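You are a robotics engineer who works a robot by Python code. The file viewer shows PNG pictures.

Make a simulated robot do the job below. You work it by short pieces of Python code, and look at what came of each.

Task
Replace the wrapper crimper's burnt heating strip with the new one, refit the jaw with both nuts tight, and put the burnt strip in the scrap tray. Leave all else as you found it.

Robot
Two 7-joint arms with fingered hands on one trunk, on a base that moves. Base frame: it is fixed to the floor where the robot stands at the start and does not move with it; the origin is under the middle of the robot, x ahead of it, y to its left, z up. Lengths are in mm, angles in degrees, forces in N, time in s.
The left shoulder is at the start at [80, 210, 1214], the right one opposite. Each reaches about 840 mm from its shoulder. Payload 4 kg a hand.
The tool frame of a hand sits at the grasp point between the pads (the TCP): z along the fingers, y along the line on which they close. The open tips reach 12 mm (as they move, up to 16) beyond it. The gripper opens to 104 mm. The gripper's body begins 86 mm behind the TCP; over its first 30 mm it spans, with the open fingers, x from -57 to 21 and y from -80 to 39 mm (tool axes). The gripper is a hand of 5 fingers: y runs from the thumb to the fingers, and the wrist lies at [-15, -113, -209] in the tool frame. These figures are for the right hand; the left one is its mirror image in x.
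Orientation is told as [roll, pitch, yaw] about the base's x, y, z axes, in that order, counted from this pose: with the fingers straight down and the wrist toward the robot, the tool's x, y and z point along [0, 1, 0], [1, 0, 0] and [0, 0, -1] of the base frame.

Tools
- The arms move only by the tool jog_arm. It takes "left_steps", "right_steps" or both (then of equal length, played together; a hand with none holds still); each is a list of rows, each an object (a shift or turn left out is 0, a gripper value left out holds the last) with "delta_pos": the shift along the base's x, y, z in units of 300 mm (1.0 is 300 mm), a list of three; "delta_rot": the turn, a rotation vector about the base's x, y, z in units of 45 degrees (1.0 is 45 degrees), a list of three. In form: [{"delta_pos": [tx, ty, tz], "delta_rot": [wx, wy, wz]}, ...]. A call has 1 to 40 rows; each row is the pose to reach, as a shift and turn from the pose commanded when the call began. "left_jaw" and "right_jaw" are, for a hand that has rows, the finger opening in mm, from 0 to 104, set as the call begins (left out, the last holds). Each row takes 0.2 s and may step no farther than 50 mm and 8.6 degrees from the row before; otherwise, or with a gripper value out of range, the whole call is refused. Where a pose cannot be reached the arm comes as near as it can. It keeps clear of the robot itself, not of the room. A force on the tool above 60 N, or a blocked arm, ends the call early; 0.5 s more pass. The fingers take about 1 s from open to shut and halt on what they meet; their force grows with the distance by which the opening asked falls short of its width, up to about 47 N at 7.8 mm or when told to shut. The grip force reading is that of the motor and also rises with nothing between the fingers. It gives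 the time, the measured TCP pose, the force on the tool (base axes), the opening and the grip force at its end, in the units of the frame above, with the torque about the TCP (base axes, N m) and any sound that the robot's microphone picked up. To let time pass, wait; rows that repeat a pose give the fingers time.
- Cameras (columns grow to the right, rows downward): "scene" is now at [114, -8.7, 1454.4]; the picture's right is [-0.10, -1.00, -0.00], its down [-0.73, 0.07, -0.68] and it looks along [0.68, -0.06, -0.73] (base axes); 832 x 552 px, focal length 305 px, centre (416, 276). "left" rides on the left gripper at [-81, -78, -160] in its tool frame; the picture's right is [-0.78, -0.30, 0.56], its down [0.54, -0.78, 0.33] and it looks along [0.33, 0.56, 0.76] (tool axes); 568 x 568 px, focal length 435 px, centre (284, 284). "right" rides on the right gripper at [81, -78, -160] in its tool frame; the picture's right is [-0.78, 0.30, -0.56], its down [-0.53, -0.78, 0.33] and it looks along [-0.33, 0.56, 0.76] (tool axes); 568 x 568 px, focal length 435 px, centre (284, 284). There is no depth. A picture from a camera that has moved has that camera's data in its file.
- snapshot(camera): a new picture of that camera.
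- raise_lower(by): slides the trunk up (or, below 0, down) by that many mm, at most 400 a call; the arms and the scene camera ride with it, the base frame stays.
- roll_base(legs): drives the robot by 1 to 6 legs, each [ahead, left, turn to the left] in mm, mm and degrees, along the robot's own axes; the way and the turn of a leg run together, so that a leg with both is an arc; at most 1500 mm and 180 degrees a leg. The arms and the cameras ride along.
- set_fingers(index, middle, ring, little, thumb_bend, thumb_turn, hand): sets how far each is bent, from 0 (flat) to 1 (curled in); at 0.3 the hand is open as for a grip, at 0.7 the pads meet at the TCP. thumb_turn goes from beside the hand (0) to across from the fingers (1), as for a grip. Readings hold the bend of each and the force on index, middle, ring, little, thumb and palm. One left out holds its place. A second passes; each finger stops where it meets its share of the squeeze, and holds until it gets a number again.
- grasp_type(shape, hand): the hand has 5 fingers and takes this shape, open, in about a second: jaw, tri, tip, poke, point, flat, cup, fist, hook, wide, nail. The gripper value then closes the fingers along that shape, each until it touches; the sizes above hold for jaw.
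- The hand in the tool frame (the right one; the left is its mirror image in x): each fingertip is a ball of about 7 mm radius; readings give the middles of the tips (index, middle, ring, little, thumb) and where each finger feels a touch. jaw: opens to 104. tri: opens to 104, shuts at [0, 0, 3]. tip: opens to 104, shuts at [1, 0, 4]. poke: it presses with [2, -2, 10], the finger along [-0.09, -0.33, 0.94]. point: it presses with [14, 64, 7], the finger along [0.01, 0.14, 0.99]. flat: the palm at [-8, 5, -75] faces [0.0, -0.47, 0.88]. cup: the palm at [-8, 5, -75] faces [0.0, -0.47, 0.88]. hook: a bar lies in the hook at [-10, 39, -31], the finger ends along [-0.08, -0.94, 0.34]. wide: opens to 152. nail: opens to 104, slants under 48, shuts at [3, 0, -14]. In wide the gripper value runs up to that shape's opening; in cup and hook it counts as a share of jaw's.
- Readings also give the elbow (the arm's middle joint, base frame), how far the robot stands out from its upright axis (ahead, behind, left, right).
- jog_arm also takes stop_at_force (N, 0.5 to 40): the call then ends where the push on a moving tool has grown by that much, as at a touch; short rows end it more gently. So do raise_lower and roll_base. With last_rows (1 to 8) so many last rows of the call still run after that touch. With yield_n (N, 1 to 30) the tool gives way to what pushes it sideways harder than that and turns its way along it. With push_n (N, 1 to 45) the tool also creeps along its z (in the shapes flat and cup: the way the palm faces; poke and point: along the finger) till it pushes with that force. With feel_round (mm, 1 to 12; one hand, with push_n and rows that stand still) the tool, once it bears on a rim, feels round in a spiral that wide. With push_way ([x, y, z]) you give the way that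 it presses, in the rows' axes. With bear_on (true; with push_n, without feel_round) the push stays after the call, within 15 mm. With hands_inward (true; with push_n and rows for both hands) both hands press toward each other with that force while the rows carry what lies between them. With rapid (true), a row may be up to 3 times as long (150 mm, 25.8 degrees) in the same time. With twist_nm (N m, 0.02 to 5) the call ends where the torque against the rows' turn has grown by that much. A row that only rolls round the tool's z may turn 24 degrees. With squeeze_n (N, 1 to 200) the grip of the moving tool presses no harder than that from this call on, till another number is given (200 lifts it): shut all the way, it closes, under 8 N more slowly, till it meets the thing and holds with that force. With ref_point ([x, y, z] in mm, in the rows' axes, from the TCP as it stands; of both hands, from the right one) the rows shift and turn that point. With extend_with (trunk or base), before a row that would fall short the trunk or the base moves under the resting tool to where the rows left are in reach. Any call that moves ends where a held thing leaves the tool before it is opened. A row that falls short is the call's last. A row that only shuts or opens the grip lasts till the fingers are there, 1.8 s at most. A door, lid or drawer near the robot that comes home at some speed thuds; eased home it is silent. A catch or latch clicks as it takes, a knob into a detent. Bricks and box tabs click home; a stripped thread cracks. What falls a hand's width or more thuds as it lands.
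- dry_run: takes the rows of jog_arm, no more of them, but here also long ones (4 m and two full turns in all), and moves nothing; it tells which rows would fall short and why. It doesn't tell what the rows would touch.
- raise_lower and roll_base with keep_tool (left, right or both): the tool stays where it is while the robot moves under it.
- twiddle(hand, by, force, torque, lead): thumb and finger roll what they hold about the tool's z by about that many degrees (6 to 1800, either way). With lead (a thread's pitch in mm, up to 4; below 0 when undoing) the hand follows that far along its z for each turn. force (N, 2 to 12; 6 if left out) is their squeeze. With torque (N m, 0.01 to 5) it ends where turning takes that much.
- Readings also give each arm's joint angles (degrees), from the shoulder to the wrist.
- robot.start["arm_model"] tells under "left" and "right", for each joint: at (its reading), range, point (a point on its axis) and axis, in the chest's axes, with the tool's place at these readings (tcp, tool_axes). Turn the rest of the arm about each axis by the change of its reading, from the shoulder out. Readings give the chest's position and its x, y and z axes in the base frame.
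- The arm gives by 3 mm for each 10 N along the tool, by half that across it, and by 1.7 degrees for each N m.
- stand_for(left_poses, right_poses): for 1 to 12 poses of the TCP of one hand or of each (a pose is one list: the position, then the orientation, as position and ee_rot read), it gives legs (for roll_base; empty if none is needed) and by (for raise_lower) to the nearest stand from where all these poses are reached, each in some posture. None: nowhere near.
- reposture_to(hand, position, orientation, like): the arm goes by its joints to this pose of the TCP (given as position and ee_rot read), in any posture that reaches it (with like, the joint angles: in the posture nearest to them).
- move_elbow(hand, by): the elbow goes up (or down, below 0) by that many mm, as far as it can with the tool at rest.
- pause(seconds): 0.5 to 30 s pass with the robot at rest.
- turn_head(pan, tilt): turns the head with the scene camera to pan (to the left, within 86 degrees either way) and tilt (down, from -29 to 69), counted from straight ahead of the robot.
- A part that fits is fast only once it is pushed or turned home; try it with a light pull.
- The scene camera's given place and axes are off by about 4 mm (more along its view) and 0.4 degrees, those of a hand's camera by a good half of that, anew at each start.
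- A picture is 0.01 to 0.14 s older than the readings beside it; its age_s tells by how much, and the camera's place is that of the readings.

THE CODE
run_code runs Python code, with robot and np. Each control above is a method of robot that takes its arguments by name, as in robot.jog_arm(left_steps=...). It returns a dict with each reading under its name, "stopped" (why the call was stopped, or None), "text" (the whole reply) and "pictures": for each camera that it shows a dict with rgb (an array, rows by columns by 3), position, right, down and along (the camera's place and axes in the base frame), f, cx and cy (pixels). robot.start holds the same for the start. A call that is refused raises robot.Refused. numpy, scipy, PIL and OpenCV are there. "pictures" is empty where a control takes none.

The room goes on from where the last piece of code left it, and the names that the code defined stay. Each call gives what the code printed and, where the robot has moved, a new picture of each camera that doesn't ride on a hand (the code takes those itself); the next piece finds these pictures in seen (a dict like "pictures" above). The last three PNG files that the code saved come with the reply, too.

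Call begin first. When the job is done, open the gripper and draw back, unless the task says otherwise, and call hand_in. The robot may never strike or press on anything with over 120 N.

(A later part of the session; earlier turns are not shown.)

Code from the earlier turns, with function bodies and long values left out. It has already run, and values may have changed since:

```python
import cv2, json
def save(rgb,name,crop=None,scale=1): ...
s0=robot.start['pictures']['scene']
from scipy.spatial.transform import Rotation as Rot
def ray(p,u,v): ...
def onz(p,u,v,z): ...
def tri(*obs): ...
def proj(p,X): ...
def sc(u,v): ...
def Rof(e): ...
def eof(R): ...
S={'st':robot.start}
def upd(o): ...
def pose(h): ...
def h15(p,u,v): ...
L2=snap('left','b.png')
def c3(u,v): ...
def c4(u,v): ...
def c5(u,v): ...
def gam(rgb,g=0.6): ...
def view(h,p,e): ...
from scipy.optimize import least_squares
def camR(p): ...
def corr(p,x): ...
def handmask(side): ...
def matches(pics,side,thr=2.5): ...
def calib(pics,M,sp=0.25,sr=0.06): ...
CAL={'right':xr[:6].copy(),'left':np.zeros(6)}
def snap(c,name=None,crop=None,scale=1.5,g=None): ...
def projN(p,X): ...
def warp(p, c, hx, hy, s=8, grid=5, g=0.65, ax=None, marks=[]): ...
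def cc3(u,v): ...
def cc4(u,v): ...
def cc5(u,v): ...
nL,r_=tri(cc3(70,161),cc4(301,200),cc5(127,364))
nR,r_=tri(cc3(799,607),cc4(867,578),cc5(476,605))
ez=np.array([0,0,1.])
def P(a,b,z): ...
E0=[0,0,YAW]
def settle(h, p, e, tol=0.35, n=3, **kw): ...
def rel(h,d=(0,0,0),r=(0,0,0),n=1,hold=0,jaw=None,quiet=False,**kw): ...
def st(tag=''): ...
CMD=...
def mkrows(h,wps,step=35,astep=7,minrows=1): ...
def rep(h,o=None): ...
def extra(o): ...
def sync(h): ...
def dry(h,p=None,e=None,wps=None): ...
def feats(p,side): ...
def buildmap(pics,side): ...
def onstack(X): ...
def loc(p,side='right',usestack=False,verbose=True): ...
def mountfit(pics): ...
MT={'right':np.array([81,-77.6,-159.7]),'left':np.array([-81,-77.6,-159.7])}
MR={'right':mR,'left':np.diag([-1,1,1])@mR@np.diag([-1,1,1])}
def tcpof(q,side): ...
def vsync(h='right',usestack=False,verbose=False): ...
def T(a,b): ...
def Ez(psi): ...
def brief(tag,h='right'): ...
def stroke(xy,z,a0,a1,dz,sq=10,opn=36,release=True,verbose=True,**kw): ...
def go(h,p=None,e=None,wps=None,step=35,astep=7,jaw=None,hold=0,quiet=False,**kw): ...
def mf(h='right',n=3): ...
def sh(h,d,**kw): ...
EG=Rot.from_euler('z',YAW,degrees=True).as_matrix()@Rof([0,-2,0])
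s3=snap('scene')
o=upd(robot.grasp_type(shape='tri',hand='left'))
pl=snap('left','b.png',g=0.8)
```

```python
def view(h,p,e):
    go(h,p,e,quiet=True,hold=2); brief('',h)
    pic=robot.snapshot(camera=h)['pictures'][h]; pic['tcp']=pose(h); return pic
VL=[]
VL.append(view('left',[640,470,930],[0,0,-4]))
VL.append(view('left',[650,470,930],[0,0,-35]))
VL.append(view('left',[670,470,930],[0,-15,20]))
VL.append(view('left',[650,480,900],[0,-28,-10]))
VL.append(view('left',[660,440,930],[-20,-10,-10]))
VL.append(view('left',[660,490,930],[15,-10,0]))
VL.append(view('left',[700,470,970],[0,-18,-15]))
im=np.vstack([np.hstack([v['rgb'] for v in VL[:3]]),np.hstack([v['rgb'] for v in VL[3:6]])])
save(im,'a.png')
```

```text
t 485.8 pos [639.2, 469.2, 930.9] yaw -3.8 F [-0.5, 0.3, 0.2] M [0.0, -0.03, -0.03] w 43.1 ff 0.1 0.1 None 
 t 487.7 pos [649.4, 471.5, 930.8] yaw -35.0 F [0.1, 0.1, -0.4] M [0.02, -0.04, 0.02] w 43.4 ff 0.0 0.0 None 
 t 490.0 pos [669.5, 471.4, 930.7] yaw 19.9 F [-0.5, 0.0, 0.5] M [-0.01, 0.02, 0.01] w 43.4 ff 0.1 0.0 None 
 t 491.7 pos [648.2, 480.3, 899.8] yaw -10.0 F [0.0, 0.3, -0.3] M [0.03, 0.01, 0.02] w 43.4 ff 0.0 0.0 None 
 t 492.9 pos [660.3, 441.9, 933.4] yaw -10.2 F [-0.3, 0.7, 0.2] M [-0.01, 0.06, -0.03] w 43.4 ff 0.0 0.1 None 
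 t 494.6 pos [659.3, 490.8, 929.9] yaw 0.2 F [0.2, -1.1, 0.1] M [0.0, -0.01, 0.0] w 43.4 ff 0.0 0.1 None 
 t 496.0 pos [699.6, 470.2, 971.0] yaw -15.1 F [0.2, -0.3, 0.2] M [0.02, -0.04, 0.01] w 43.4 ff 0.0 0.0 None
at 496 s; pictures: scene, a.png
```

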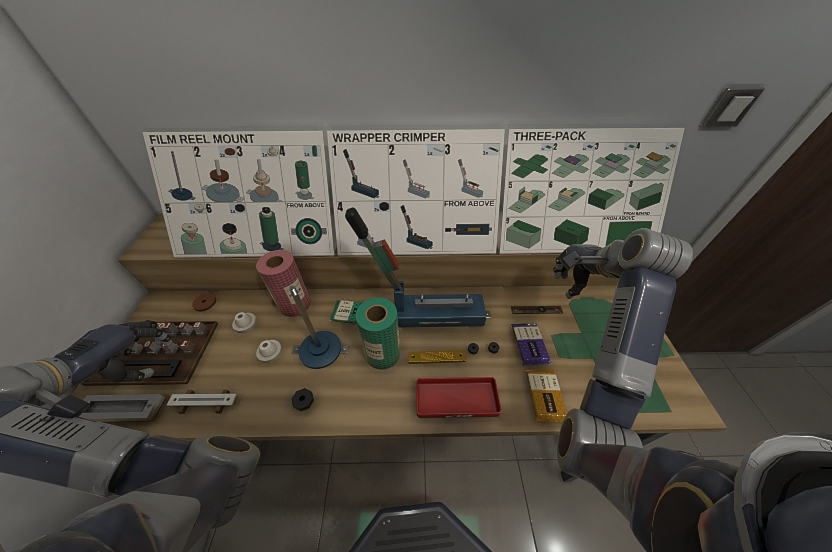

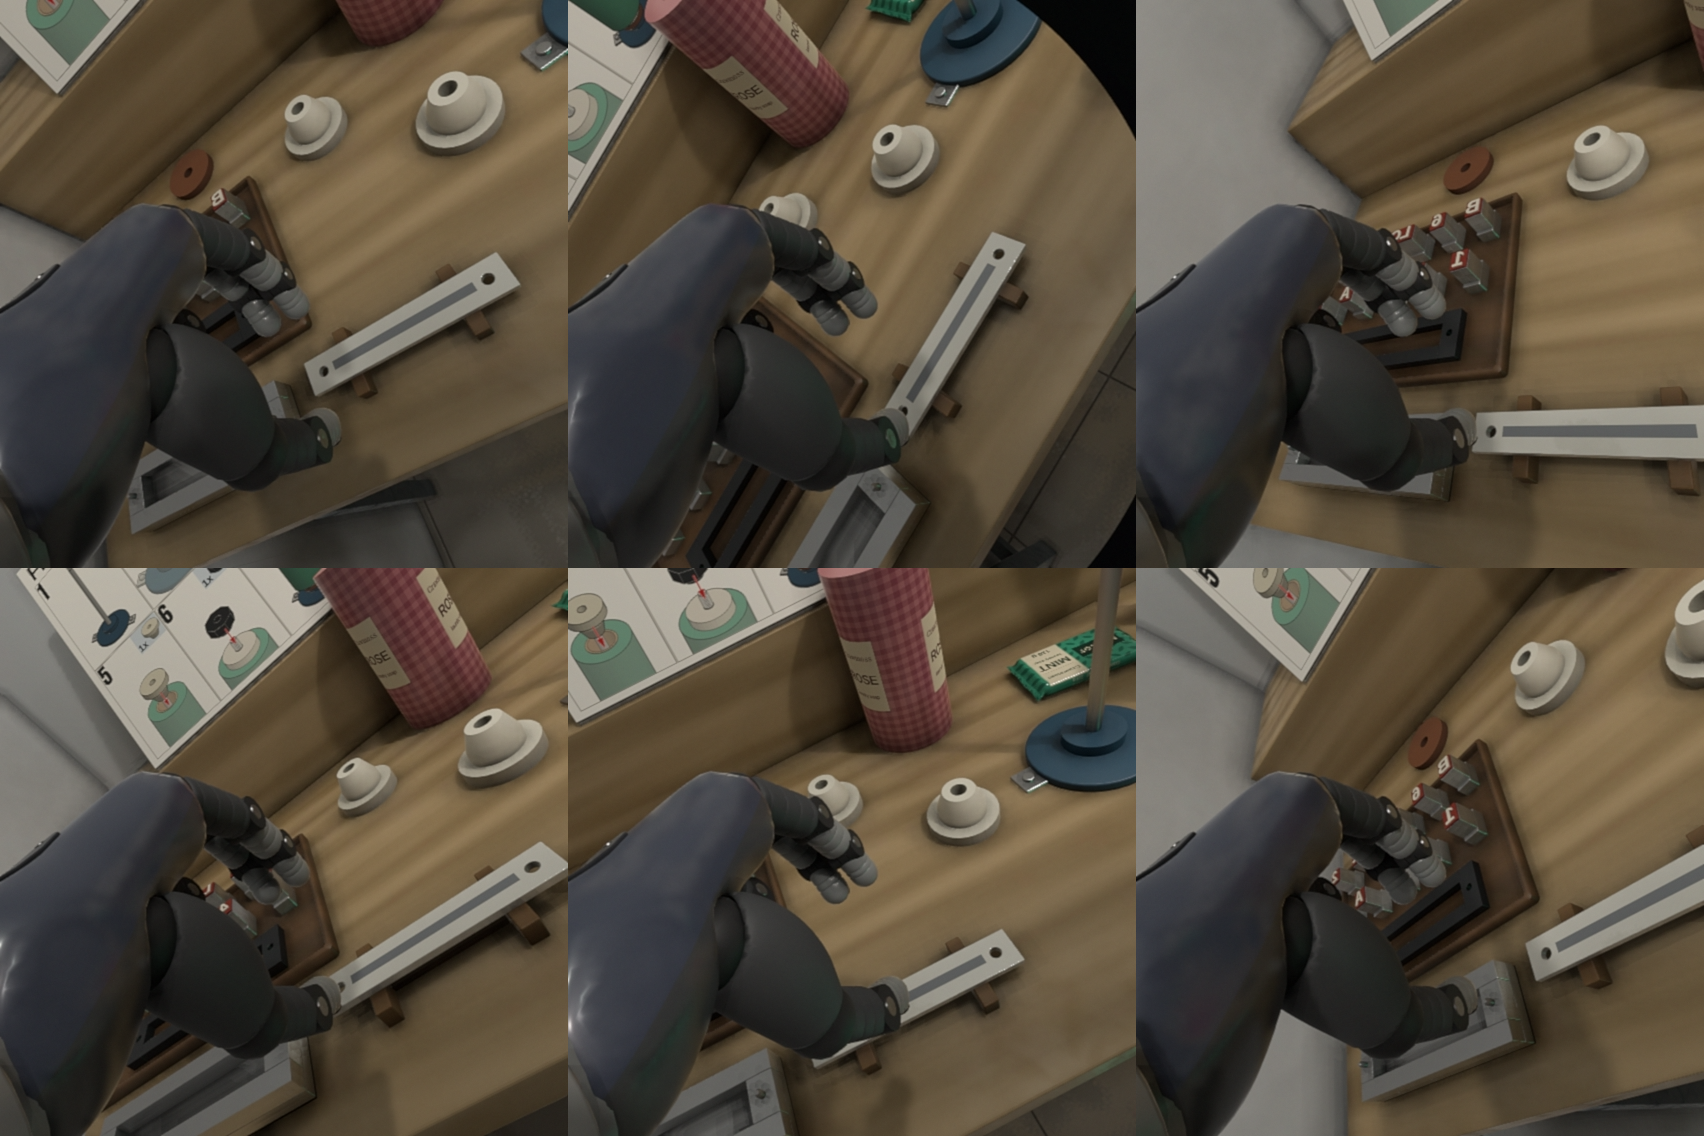

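```python
def handmask(side):
    m=np.full((568,568),255,np.uint8)
    poly=np.array([[250,290],[300,235],[400,190],[460,190],[568,250],[568,568],[450,568],[430,460],[330,505],[240,550],[195,540],[195,480],[220,400],[290,400],[310,350],[260,335]])
    if side=='left': poly=np.c_[568-poly[:,0],poly[:,1]]
    cv2.fillPoly(m,[poly.astype(np.int32)],0); return m
picsL=VL+[pl['raw'],L2]
ML=matches(picsL,'left');print(len(ML))
xl=calib(picsL,ML,sp=0.6,sr=0.1)
PL=[corr(corr(p,xl[:6]),xl[6+6*k:12+6*k]) for k,p in enumerate(picsL)]
hR,r_=tri((PL[0],488,279),(PL[1],999-568,254),(PL[3],532,866-568),(PL[4],996-568,953-568));print(hR,r_)
hL,r_=tri((PL[0],324,371),(PL[2],1491-1136,432),(PL[5],1546-1136,953-568),(PL[7],511/1.5,611/1.5));print(hL,r_,np.linalg.norm(hL-hR))
```

```text
2207
x [-1.26 -0.65 -2.58 -0.07 -0.16  0.12] sd [0.86 0.9  1.12 0.11 0.13 0.11] med 0.5080362729495922 1.5617461884425954
[[-0.24  0.03 -0.25 -0.07 -0.01 -0.02]
 [-0.18 -0.07 -0.2   0.01 -0.14  0.01]
 [-0.02  0.27 -0.35 -0.04  0.01  0.03]
 [ 0.13  0.11  0.16  0.04  0.02  0.01]
 [ 0.11  0.2  -0.16  0.    0.06 -0.07]
 [-0.01 -0.36  0.36 -0.03  0.05 -0.02]
 [ 0.15  0.01 -0.45  0.05  0.04  0.03]
 [-0.06  0.01  0.44 -0.01 -0.12  0.04]
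 [ 0.04 -0.22  0.31  0.05  0.06 -0.  ]]
[659.31 379.32 839.34] [0.31 0.14 0.13 0.24]
[668.89 493.68 839.92] [0.08 0.27 0.08 0.26] 114.76431503906927
at 496 s; pictures: none, as the robot has not moved
```

```python
s4=snap('scene')
print('rod top',tri((s0,100+508/2.5,50+355/2.5),(s4,293,289)))
print('mint top',tri((s0,100+679/2.5,50+420/2.5),(s4,376,313)))
print(S['st']['right_elbow'])
dry('left',wps=[([630,400,960],E0),([620,-110,950],E0),([800,-110,950],E0),(P(0,0,935),EG),(P(0,0,890),EG)])
go('left',wps=[([630,400,960],E0),([620,150,950],E0)]);print(S['st']['left_elbow'],S['st']['left_joint angles'])
go('left',[620,-110,950],E0);print(S['st']['left_elbow'],S['st']['left_joint angles'])
```

```text
rod top (array([ 768.14,  195.06, 1064.07]), array([0.09, 0.09]))
mint top (array([750.27,  42.71, 992.01]), array([0.14, 0.14]))
[458.0, -279.2, 1009.9]
every row is in reach
left fingertips at the last pose, as now bent (base frame): [[879.0, -134.0, 888.0], [880.0, -116.0, 889.0], [843.0, -97.0, 946.0], [843.0, -86.0, 952.0], [820.0, -120.0, 887.0]]
 t 498.8 pos [618.1, 149.9, 951.1] yaw -4.2 F [0.0, 0.8, 0.9] M [0.0, 0.0, 0.0] w 43.4 ff 0.0 0.0 None 
[274.2, 231.8, 979.2] [-20.9, -8.1, 8.5, 132.1, -4.1, -87.5, 7.6]
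 t 501.3 pos [622.7, -108.0, 950.5] yaw -4.2 F [0.1, 0.8, 0.3] M [0.02, 0.0, 0.01] w 43.4 ff 0.0 0.1 None 
[397.5, 139.1, 990.6] [-49.7, 22.9, -11.7, 99.0, -26.2, -98.7, 47.8]
at 501 s; pictures: scene
```

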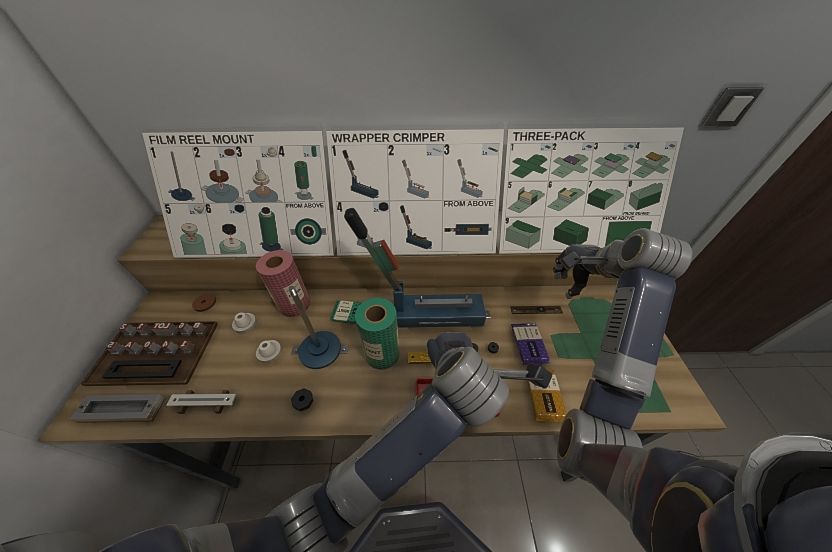

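```python
VC=[]
for p_,e_ in [([770,-120,970],[0,0,-4]),([820,-120,970],[0,-10,-4]),([810,-130,970],[0,-5,20]),([810,-130,990],[0,-5,-22]),([790,-130,950],[0,-25,0]),([820,-130,980],[12,-5,5]),([850,-123,945],[0,-2,-4.2])]:
    VC.append(view('left',p_,e_));print(S['st']['left_elbow'])
im=np.vstack([np.hstack([v['rgb'] for v in VC[:3]]),np.hstack([v['rgb'] for v in VC[4:7]])])
save(im,'a.png')
CAL['left']=xl[:6].copy()
for v in VC:
    q=loc(corr(v,CAL['left']),'left');print('     read',v['tcp'][0])
```

```text
t 503.0 pos [771.5, -118.6, 969.8] yaw -4.2 F [0.8, 0.1, 0.4] M [0.02, 0.01, -0.01] w 43.4 ff 0.0 0.0 None 
[476.1, 97.7, 1032.9]
 t 503.9 pos [822.6, -119.0, 971.9] yaw -4.3 F [-0.8, -0.6, 0.0] M [0.03, 0.03, 0.01] w 43.4 ff 0.0 0.0 None 
[480.8, 103.0, 1034.0]
 t 505.2 pos [810.4, -127.7, 970.2] yaw 20.2 F [0.1, -0.6, -0.3] M [-0.01, 0.05, 0.02] w 43.4 ff 0.0 0.0 None 
[494.6, 56.1, 1067.1]
 t 507.0 pos [810.8, -129.2, 991.7] yaw -21.8 F [-1.0, 0.4, 0.3] M [0.0, 0.03, -0.01] w 43.4 ff 0.0 0.0 None 
[493.3, 103.3, 1039.2]
 t 508.6 pos [791.2, -128.6, 950.9] yaw -0.1 F [0.3, 0.0, 0.0] M [-0.02, -0.02, 0.04] w 43.4 ff 0.0 0.0 None 
[431.9, 126.0, 1000.4]
 t 510.0 pos [819.1, -128.4, 981.0] yaw 4.7 F [-0.5, 0.8, -0.1] M [0.0, 0.01, 0.04] w 43.4 ff 0.0 0.1 None 
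[502.7, 50.1, 1084.7]
 t 511.3 pos [848.9, -123.6, 944.9] yaw -4.0 F [0.5, 0.6, -0.1] M [0.01, -0.01, 0.01] w 43.4 ff 0.1 0.2 None 
[504.4, 77.3, 1062.3]
loc n 70 inl 40 low 5 x [-0.66 -0.43 -0.55  0.07 -0.22  0.08] tcp [ 772.11 -117.11  970.33] [ 0.26  0.05 -4.22]
     read [ 771.5 -118.6  969.8]
loc n 82 inl 43 low 2 x [-0.99 -0.94 -1.14  0.23  0.01  0.1 ] tcp [ 823.13 -117.36  972.08] [  0.17 -10.15  -4.41]
     read [ 822.6 -119.   971.9]
loc n 57 inl 36 low 0 x [-0.46 -0.29 -1.46  0.13 -0.11 -0.05] tcp [ 810.76 -127.76  969.78] [-0.03 -5.33 20.26]
     read [ 810.4 -127.7  970.2]
loc n 89 inl 64 low 3 x [-0.61 -0.56 -0.96  0.01 -0.05  0.14] tcp [ 811.44 -128.18  992.09] [ -0.07  -5.03 -21.84]
     read [ 810.8 -129.2  991.7]
loc n 72 inl 45 low 0 x [-0.4  -0.47  0.25  0.05 -0.01  0.1 ] tcp [ 790.75 -127.23  950.82] [ -0.03 -24.74  -0.16]
     read [ 791.2 -128.6  950.9]
loc n 58 inl 33 low 3 x [-0.29  0.19 -1.33 -0.03 -0.06  0.04] tcp [ 819.8  -128.    981.48] [12.21 -4.78  4.75]
     read [ 819.1 -128.4  981. ]
loc n 71 inl 48 low 2 x [-0.76 -0.39 -1.16  0.08 -0.13  0.03] tcp [ 849.9  -122.33  946.14] [ 0.11 -1.83 -4.11]
     read [ 848.9 -123.6  944.9]
at 511 s; pictures: scene, a.png
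```

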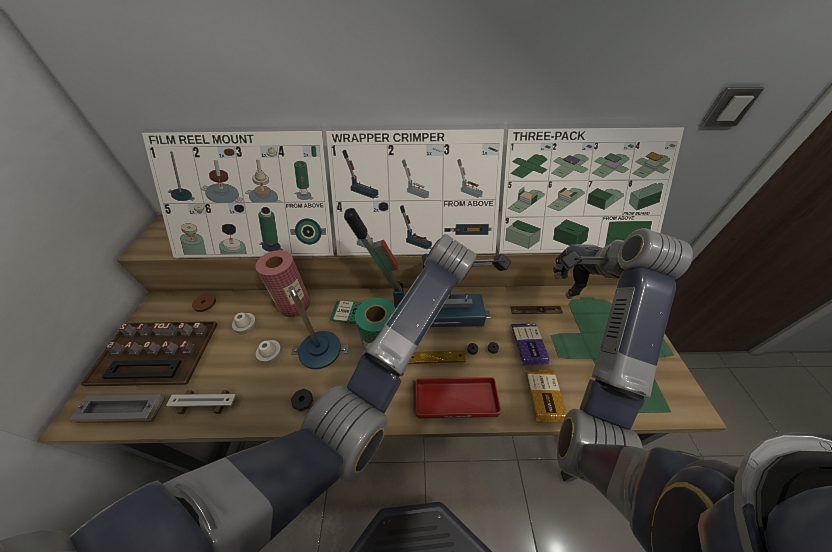

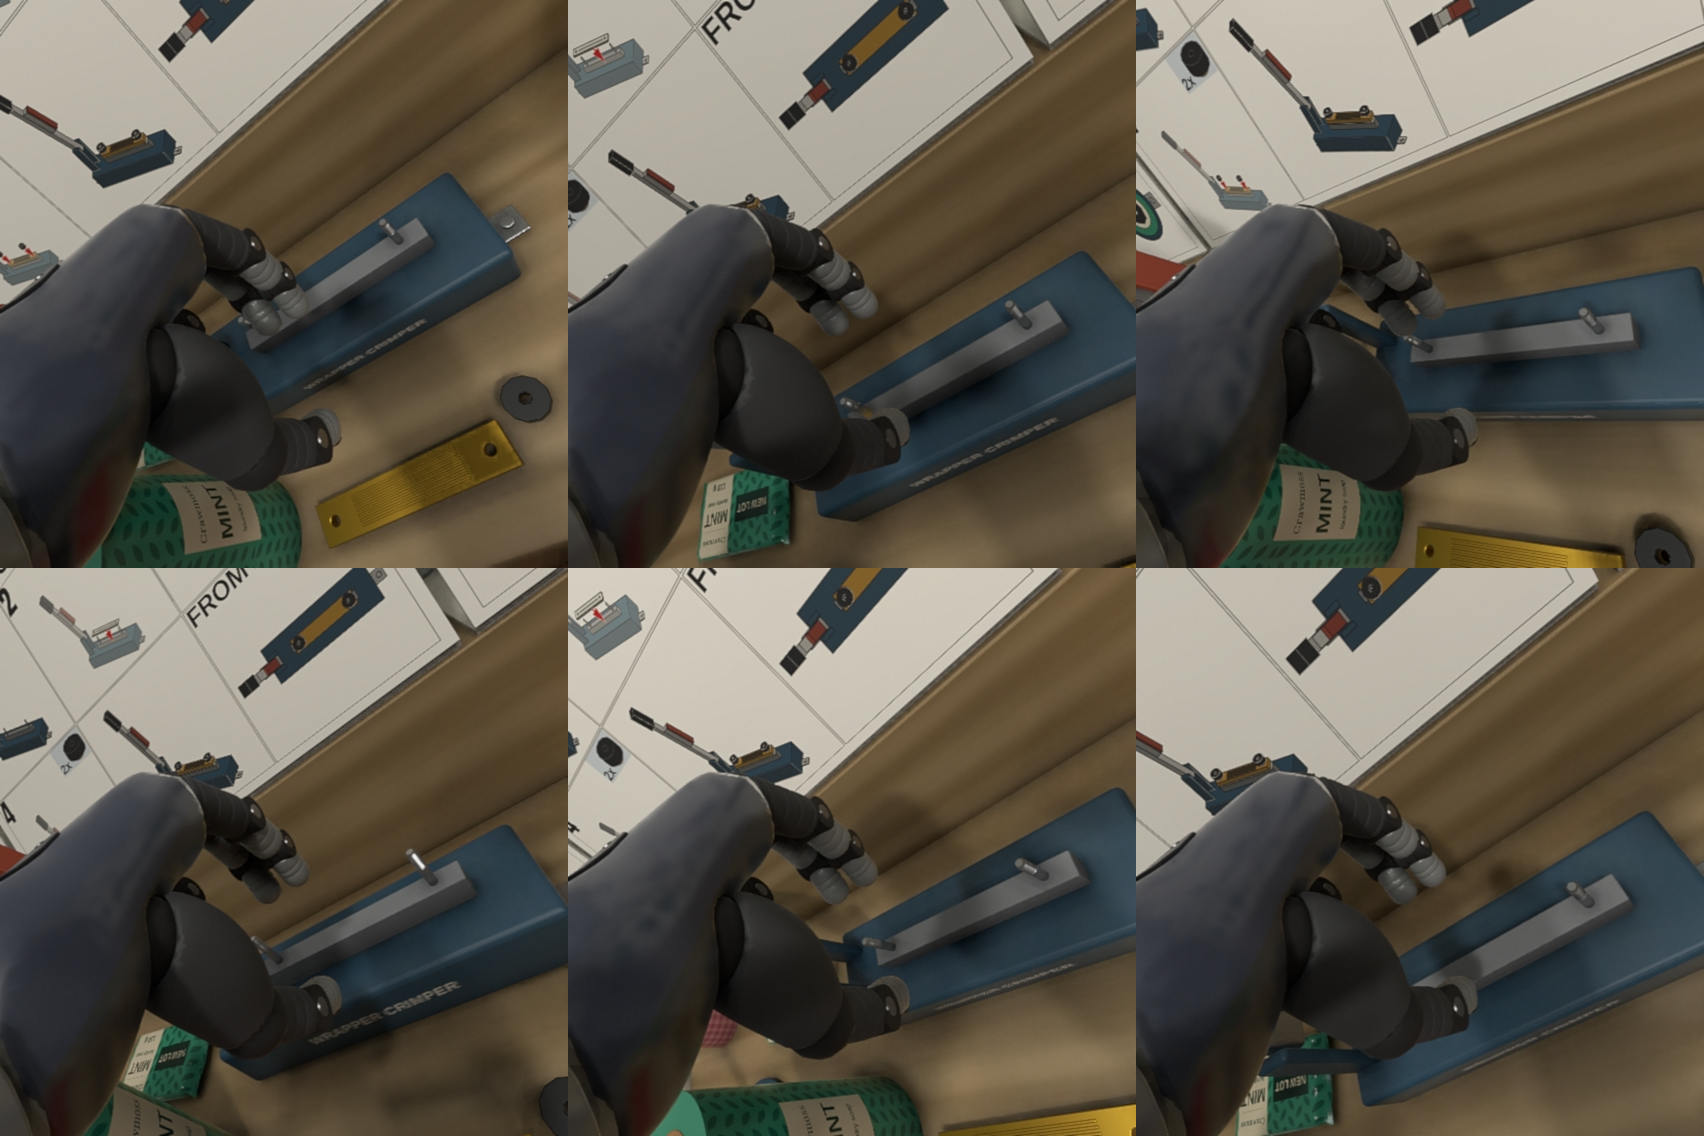

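```python
def delta(p,q):
    Rp=camR(p);return np.r_[Rp.T@(q['position']-np.array(p['position'])),Rot.from_matrix(Rp.T@camR(q)).as_rotvec(degrees=True)]
for it in range(2):
    D=np.array([delta(v,loc(corr(v,CAL['left']),'left',verbose=False)) for v in VC]);CAL['left']=D.mean(0);print(CAL['left'],D.std(0))
def calibfix(pics,M,x0,sp=0.6,sr=0.1):
    n=len(pics);I=M[:,0].astype(int);J=M[:,1].astype(int);P0=[corr(p,x0) for p in pics]
    def res(x):
        Pp=[corr(p,x[6*k:6+6*k]) for k,p in enumerate(P0)]
        O=np.array([p['position'] for p in Pp]);Rm=np.array([camR(p) for p in Pp]);f=pics[0]['f']
        def d(K,uv):
            v=np.c_[(uv-284)/f,np.ones(len(uv))];v=np.einsum('nij,nj->ni',Rm[K],v);return v/np.linalg.norm(v,axis=1)[:,None]
        a=d(I,M[:,2:4]);b=d(J,M[:,4:6]);t=O[J]-O[I];t/=np.linalg.norm(t,axis=1)[:,None]
        e=np.einsum('ni,ni->n',np.cross(a,b),t)/np.sqrt(np.sum(np.cross(t,a)**2,1)+np.sum(np.cross(t,b)**2,1))*f/0.25
        e=np.sign(e)*np.sqrt(2*np.log1p(e**2/2))
        return np.r_[e*0.6,(x.reshape(n,6)/np.array([sp]*3+[sr]*3)).ravel()]
    x=least_squares(res,np.zeros(6*n)).x
    return [corr(p,x[6*k:6+6*k]) for k,p in enumerate(P0)]
PL=calibfix(picsL,ML,CAL['left'])
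hR,r_=tri((PL[0],488,279),(PL[1],999-568,254),(PL[3],532,866-568),(PL[4],996-568,953-568));print(hR,r_)
hL,r_=tri((PL[0],324,371),(PL[2],1491-1136,432),(PL[5],1546-1136,953-568),(PL[7],511/1.5,611/1.5));print(hL,r_,np.linalg.norm(hL-hR))
NC=(hL+hR)/2;ny=(hL-hR)*[1,1,0];ny/=np.linalg.norm(ny);nx=np.cross(ny,ez);print(NC,np.degrees(np.arctan2(nx[1],nx[0])))
save(np.vstack([warp(PL[i],NC,20,80,8,ax=(nx,ny),g=0.9) for i in (0,3,2)]),'a.png')
save(np.vstack([warp(PL[3],NC-12*nx,25,80,8,ax=(ez,ny),g=0.8)]),'b.png')
```

```text
[-1.85 -1.07 -3.49  0.01 -0.24  0.19] [0.22 0.31 0.55 0.08 0.07 0.06]
[-2.05 -1.15 -3.65 -0.02 -0.21  0.21] [0.24 0.37 0.53 0.07 0.07 0.05]
[659.53 379.52 840.22] [0.3  0.13 0.12 0.26]
[669.2  494.1  841.04] [0.06 0.29 0.07 0.26] 114.99318233267176
[664.36 436.81 840.63] -4.82242175392084
at 511 s; pictures: a.png, b.png
```

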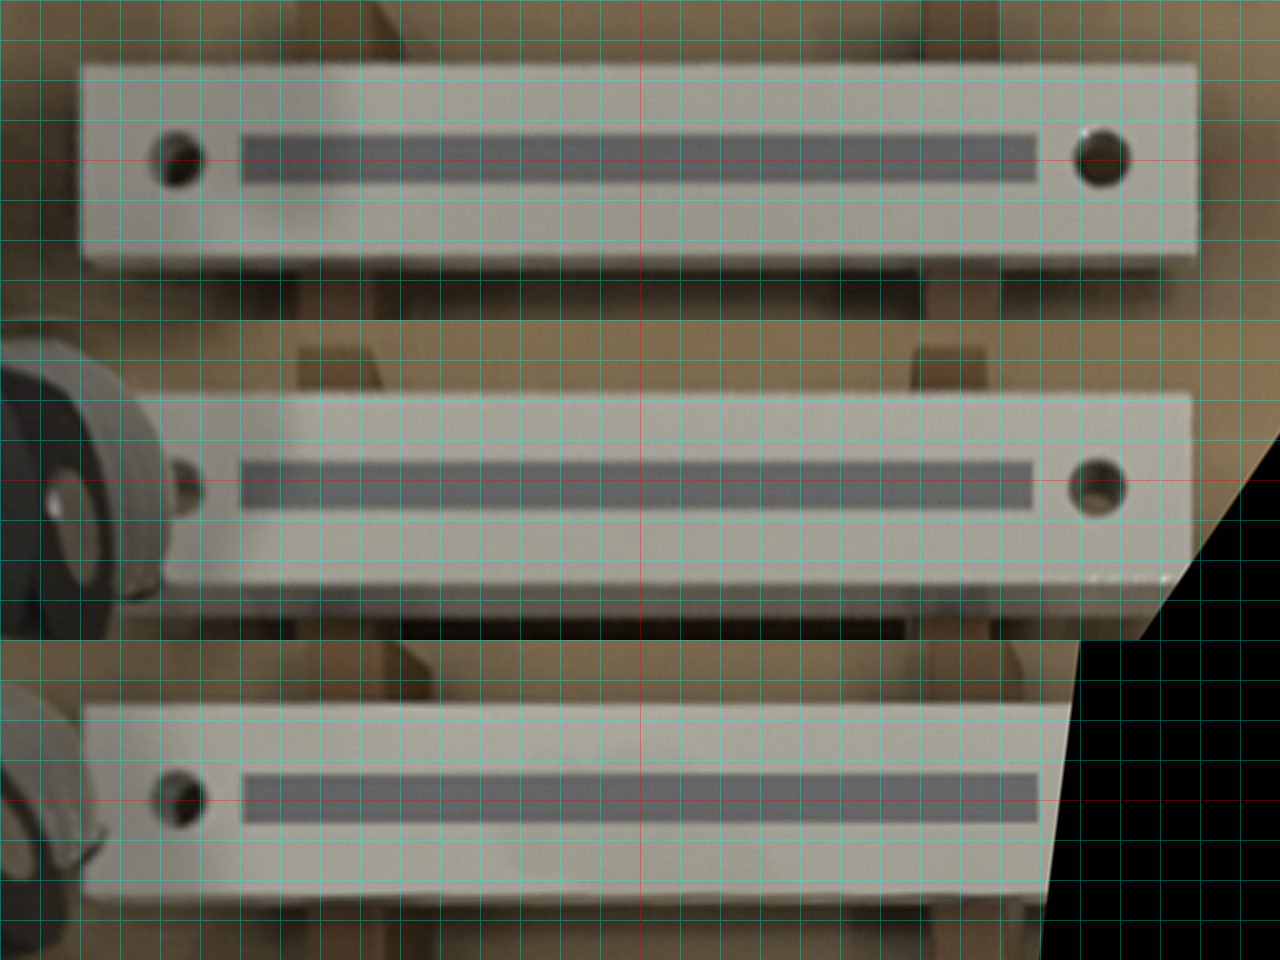

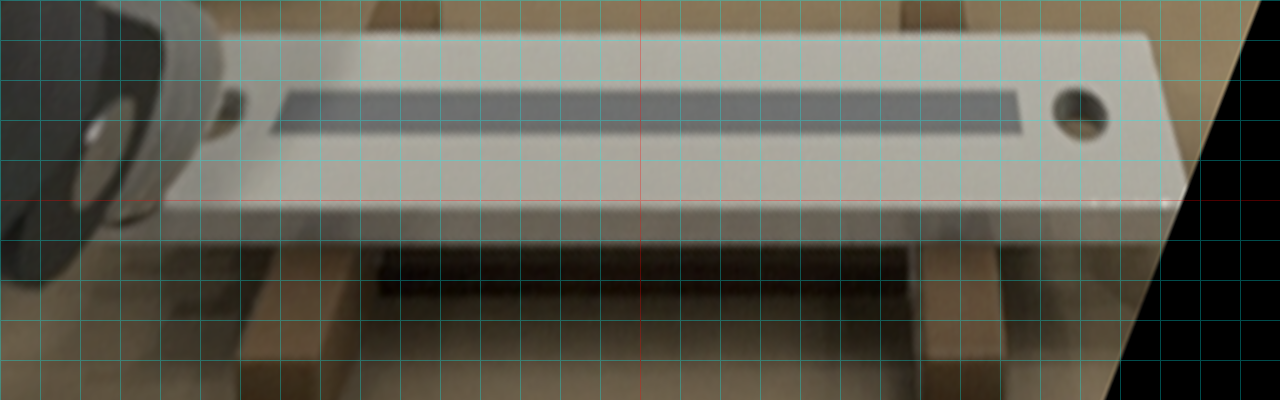

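```python
NC=np.array([664.8,436.7,839.5])
EN=Rot.from_euler('z',-4.8,degrees=True).as_matrix()@Rof([0,-2,0])
go('left',wps=[([800,-120,955],E0),([620,-110,950],E0),([620,150,950],E0),([640,400,940],E0),([NC[0],NC[1],885],EN)],hold=2)
p1=snap('left')
go('left',[NC[0],NC[1],840.6],EN,step=5,stop_at_force=4,hold=2)
p2=snap('left','a.png',(148,200,468,520),3,g=0.8)
print(S['st']['left_elbow'],S['st']['left_fingertips'],tcpof(p2,'left')[0])
save(np.vstack([warp(p,NC,25,80,8,ax=(nx,ny),g=0.9) for p in (p1,p2)]),'b.png')
```

```text
t 517.4 pos [662.6, 439.3, 886.4] yaw -4.9 F [0.4, -0.2, 0.2] M [-0.01, 0.01, 0.03] w 43.4 ff 0.1 0.1 None 
 t 520.3 pos [662.6, 437.5, 842.3] yaw -4.9 F [0.5, 0.5, 0.2] M [-0.01, 0.01, -0.03] w 43.4 ff 0.1 0.0 None 
[401.3, 207.1, 980.7] [[-9.2, 28.7, 3.3], [9.3, 28.8, 2.8], [25.6, -6.4, -55.0], [35.8, -8.0, -61.3], [-0.3, -29.6, 3.5]] [663.04 438.49 841.29]
at 520 s; pictures: scene, a.png, b.png
```

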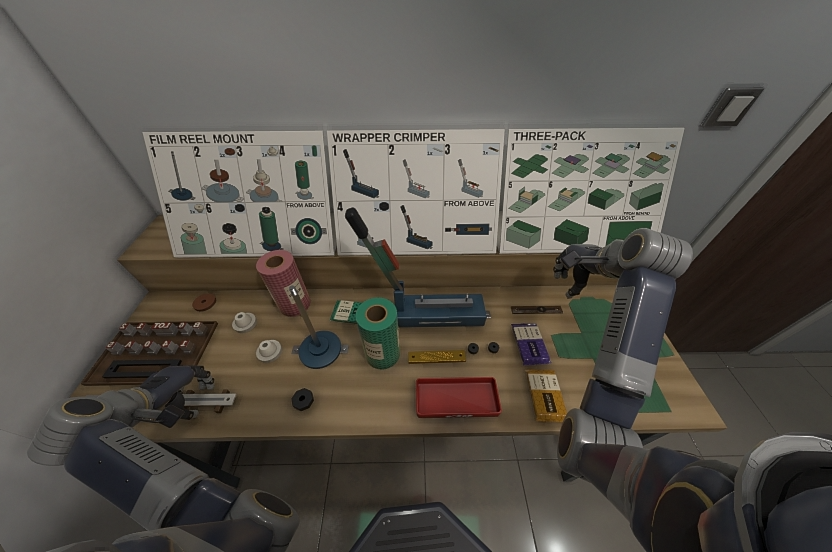

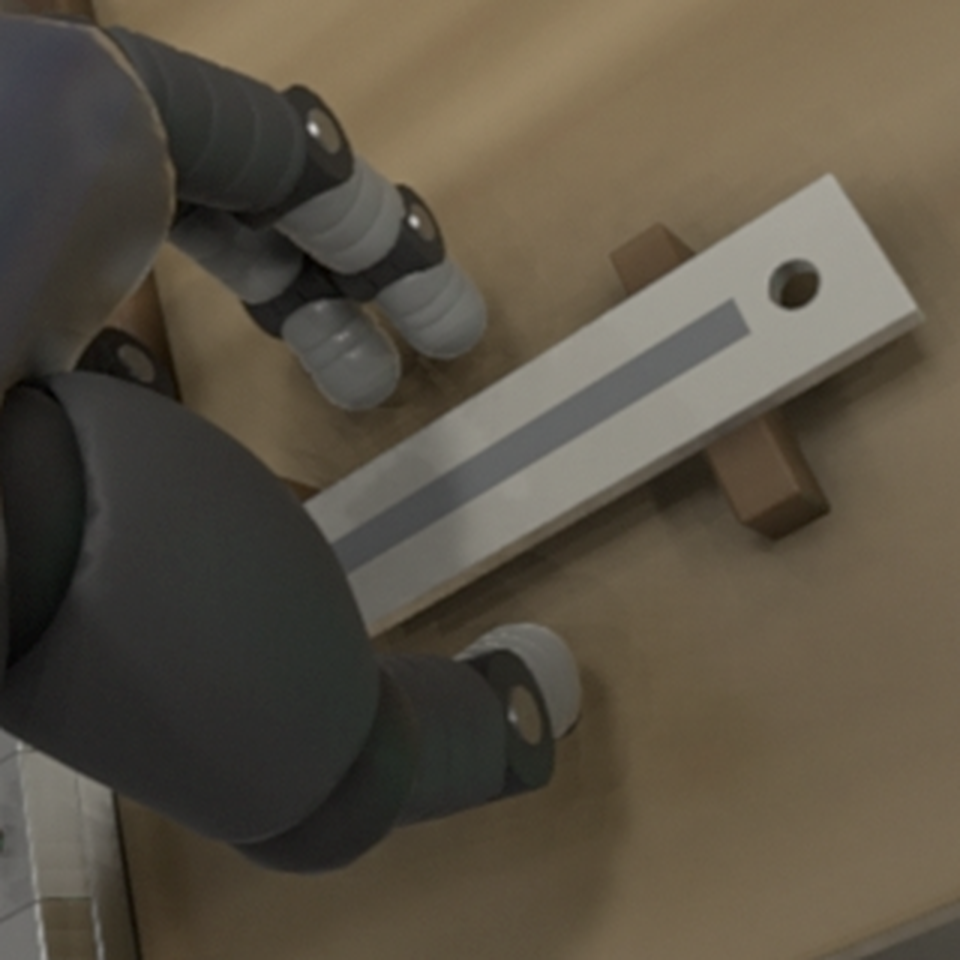

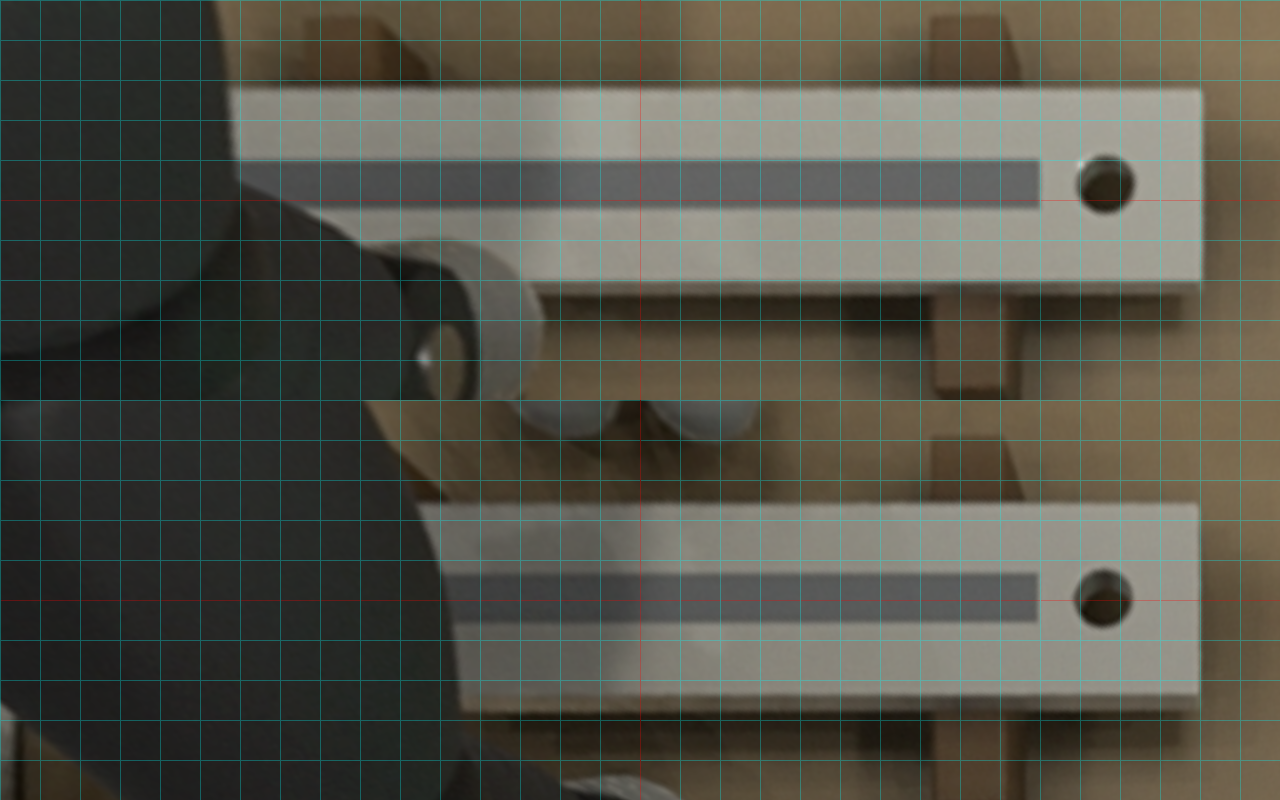

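```python
sh('left',[1.9,-1.0,-1.3],hold=2);CMD['left'][0]=np.array([664.8,436.9,840.4])
go('left',jaw=0,squeeze_n=9,hold=5);print(S['st']['left_fingertips'],S['st']['left_finger forces'],mf('left'))
p3=snap('left','a.png',(148,200,468,520),3,g=0.8)
sh('left',[0,0,25],step=4,hold=1);print(mf('left'))
p4=snap('left','b.png',(148,200,468,520),3,g=0.8)
```

```text
t 521.0 pos [666.9, 435.5, 841.1] yaw -4.9 F [-0.4, 0.0, 0.4] M [0.01, 0.01, 0.03] w 43.4 ff 0.0 0.0 None 
 t 523.4 pos [666.8, 435.5, 841.0] yaw -4.9 F [-0.6, 0.4, 0.5] M [0.01, 0.04, 0.0] w 17.2 ff 5.5 9.5 [[-9.7, 11.1, 3.5], [8.3, 10.8, 4.6], None, None, [-0.3, -14.1, 3.6]] 
[[-9.4, 15.0, 4.5], [8.0, 16.0, 4.1], [25.1, -5.6, -64.5], [36.3, -6.1, -68.7], [-0.2, -19.4, 3.3]] [5.5, 3.9, 0.1, 0.0, 9.5, 0.2] [-0.27  0.22 -0.01]
 t 526.2 pos [666.8, 436.6, 866.3] yaw -4.9 F [-0.5, 0.3, 0.4] M [-0.02, 0.0, 0.01] w 17.5 ff 5.6 9.5 [[-9.4, 10.4, 4.0], [9.7, 9.7, 4.3], None, None, [-1.5, -13.8, 2.6]] 
[ 0.33  0.21 -0.58]
at 527 s; pictures: scene, a.png, b.png
```

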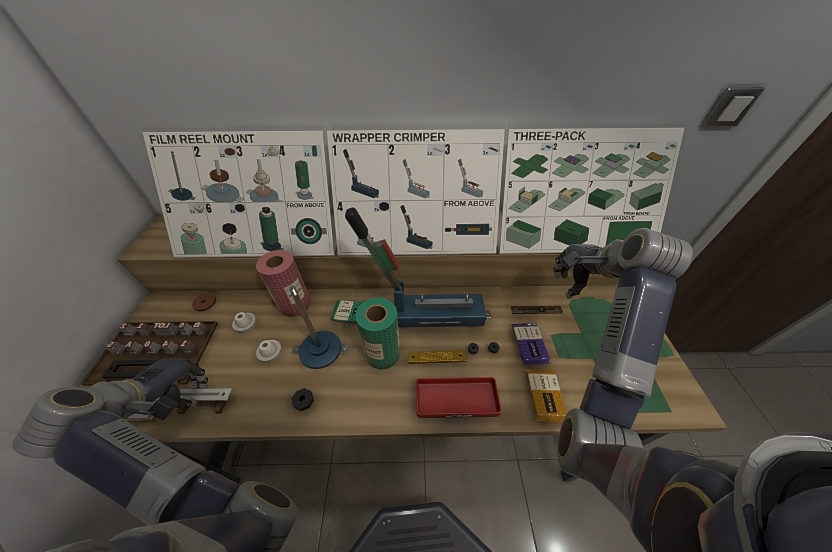

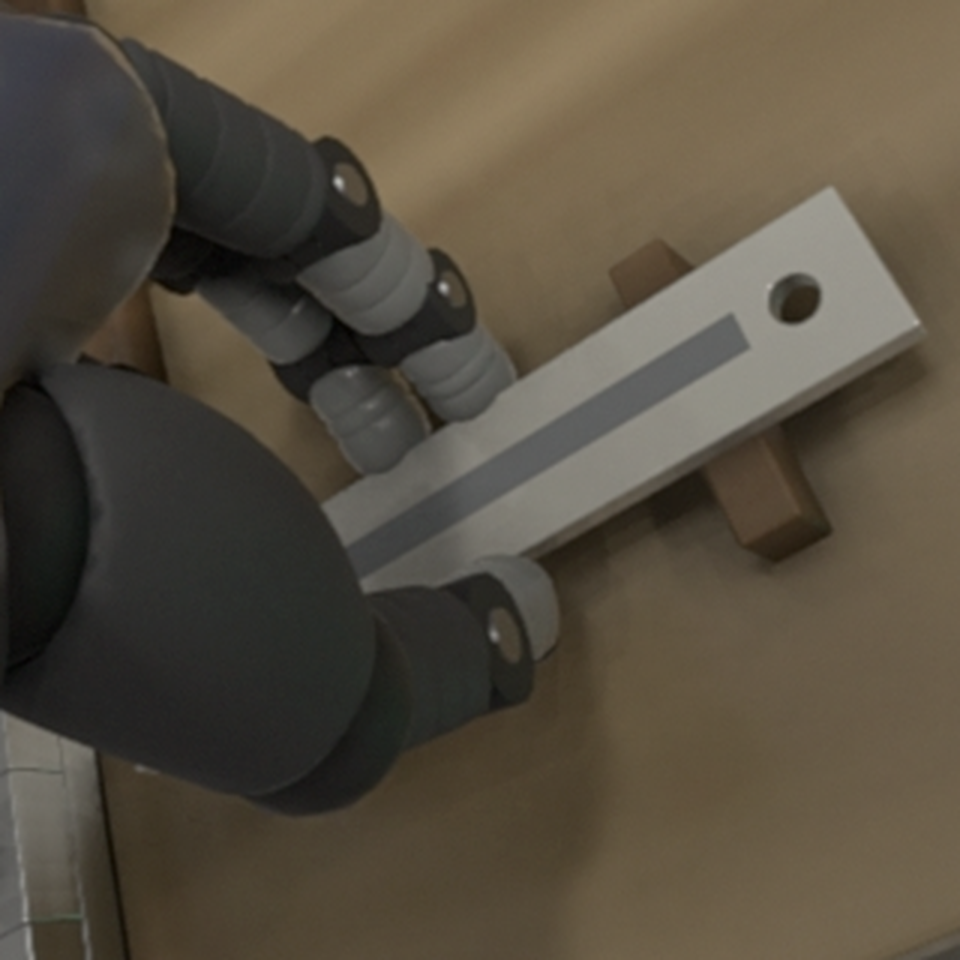

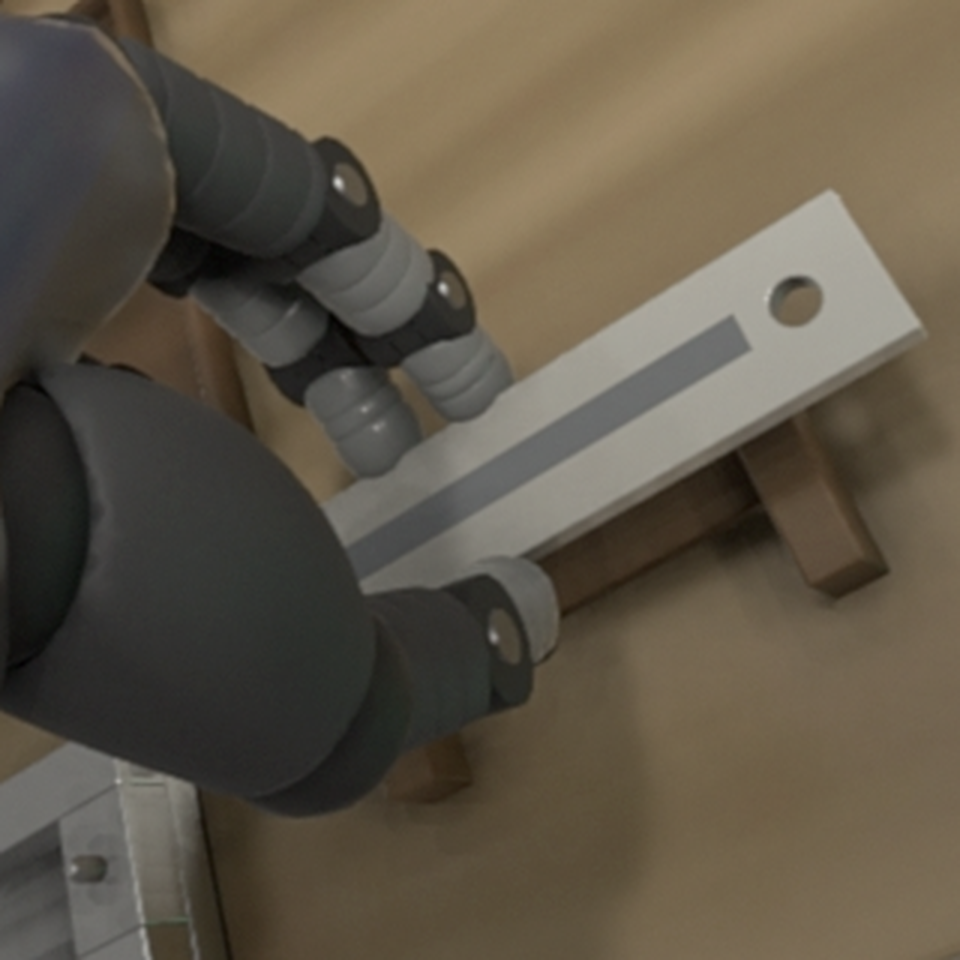

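```python
go('left',wps=[([650,420,940],EN),([620,150,950],EG),([620,-115,950],EG)],step=25)
go('left',wps=[([800,-120,945],EG),(P(0,0,935),EG)],step=20,hold=2)
ql=loc(snap('left'),'left');save(gam(ql['rgb'],0.8),'a.png',(148,200,468,520),3)
print(S['st']['left_elbow'],S['st']['right_elbow'])
```

```text
t 532.9 pos [618.1, -117.9, 949.4] yaw -4.3 F [-0.2, -0.3, -0.5] M [-0.01, 0.02, 0.0] w 15.8 ff 6.1 9.1 [[-8.8, 10.1, 3.6], [9.3, 9.4, 4.6], None, None, [-0.7, -14.0, 3.4]] 
 t 536.1 pos [852.9, -125.5, 937.0] yaw -4.3 F [0.1, 0.6, -0.5] M [0.01, -0.01, 0.02] w 16.3 ff 5.7 9.2 [[-9.6, 9.7, 4.1], [9.3, 9.9, 4.1], None, None, [-0.9, -13.8, 4.0]] 
loc n 74 inl 47 low 1 x [-0.48  0.3  -0.07 -0.05 -0.04 -0.01] tcp [ 853.76 -124.26  935.48] [ 0.03 -2.15 -4.22]
[503.7, 79.2, 1061.8] [457.8, -283.3, 1007.0]
at 536 s; pictures: scene, a.png
```

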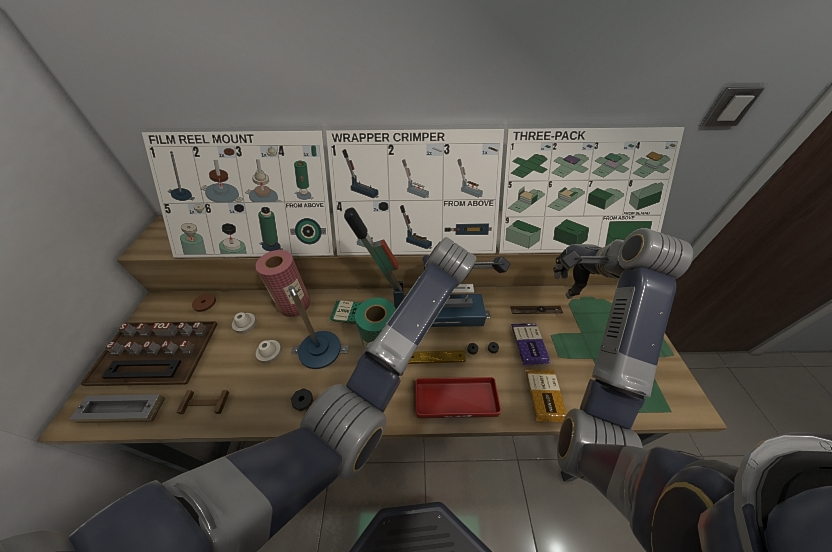

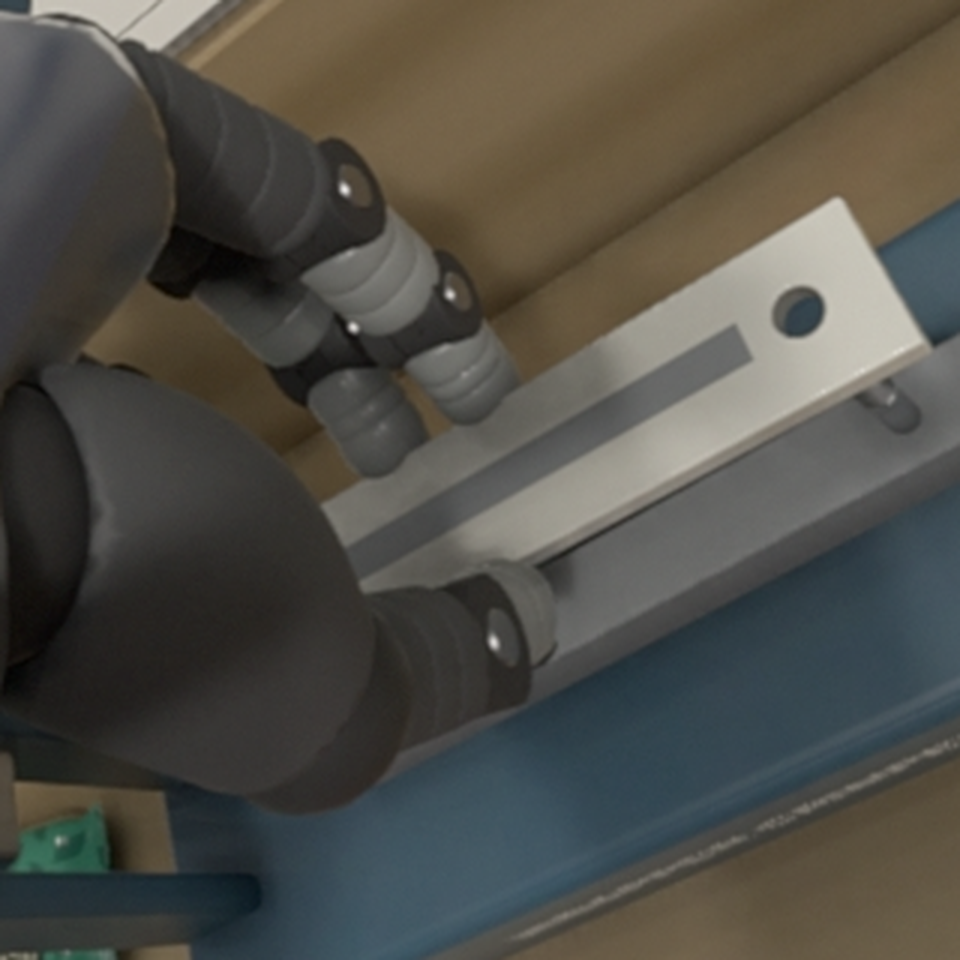

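```python
def camat(h,p,e):
    R=Rof(e) if np.shape(e)==(3,) else e;Rc=R@MR[h]
    return dict(position=np.array(p)+R@MT[h],right=Rc[:,0],down=Rc[:,1],along=Rc[:,2],f=435.4,cx=284,cy=284)
SL=np.array([nL[0],nL[1],913.]);SR=np.array([nR[0],nR[1],913.])
pr_,er_=[745,-275,925],[0,-33,18]
c=camat('right',pr_,er_);print(c['position'],proj(c,SL),proj(c,SR),proj(c,SL+[0,0,20]))
dry('right',wps=[([740,-340,950],[0,-20,5]),(pr_,er_)])
go('right',wps=[([740,-340,950],[0,-20,5]),(pr_,er_)],step=20,hold=2)
print(S['st']['right_elbow'])
qr=loc(snap('right'));save(gam(qr['rgb'],0.7),'a.png',scale=2)
```

```text
[ 575.35 -244.95 1016.67] [62.16 98.84] [189.67 215.22] [76.23 72.89]
every row is in reach
right fingertips at the last pose, as now bent (base frame): [[766.0, -259.0, 938.0], [771.0, -275.0, 938.0], [718.0, -310.0, 969.0], [717.0, -322.0, 974.0], [724.0, -282.0, 909.0]]
 t 539.0 pos [745.7, -274.1, 928.2] yaw 18.0 F [0.0, 0.2, -0.5] M [-0.02, 0.02, 0.0] w 38.6 ff 0.0 0.0 None 
[304.5, -193.5, 973.3]
loc n 250 inl 168 low 0 x [-0.17  0.28 -1.16 -0.01  0.12  0.02] tcp [ 746.21 -274.    927.17] [  0.28 -33.03  17.91]
at 539 s; pictures: scene, a.png
```

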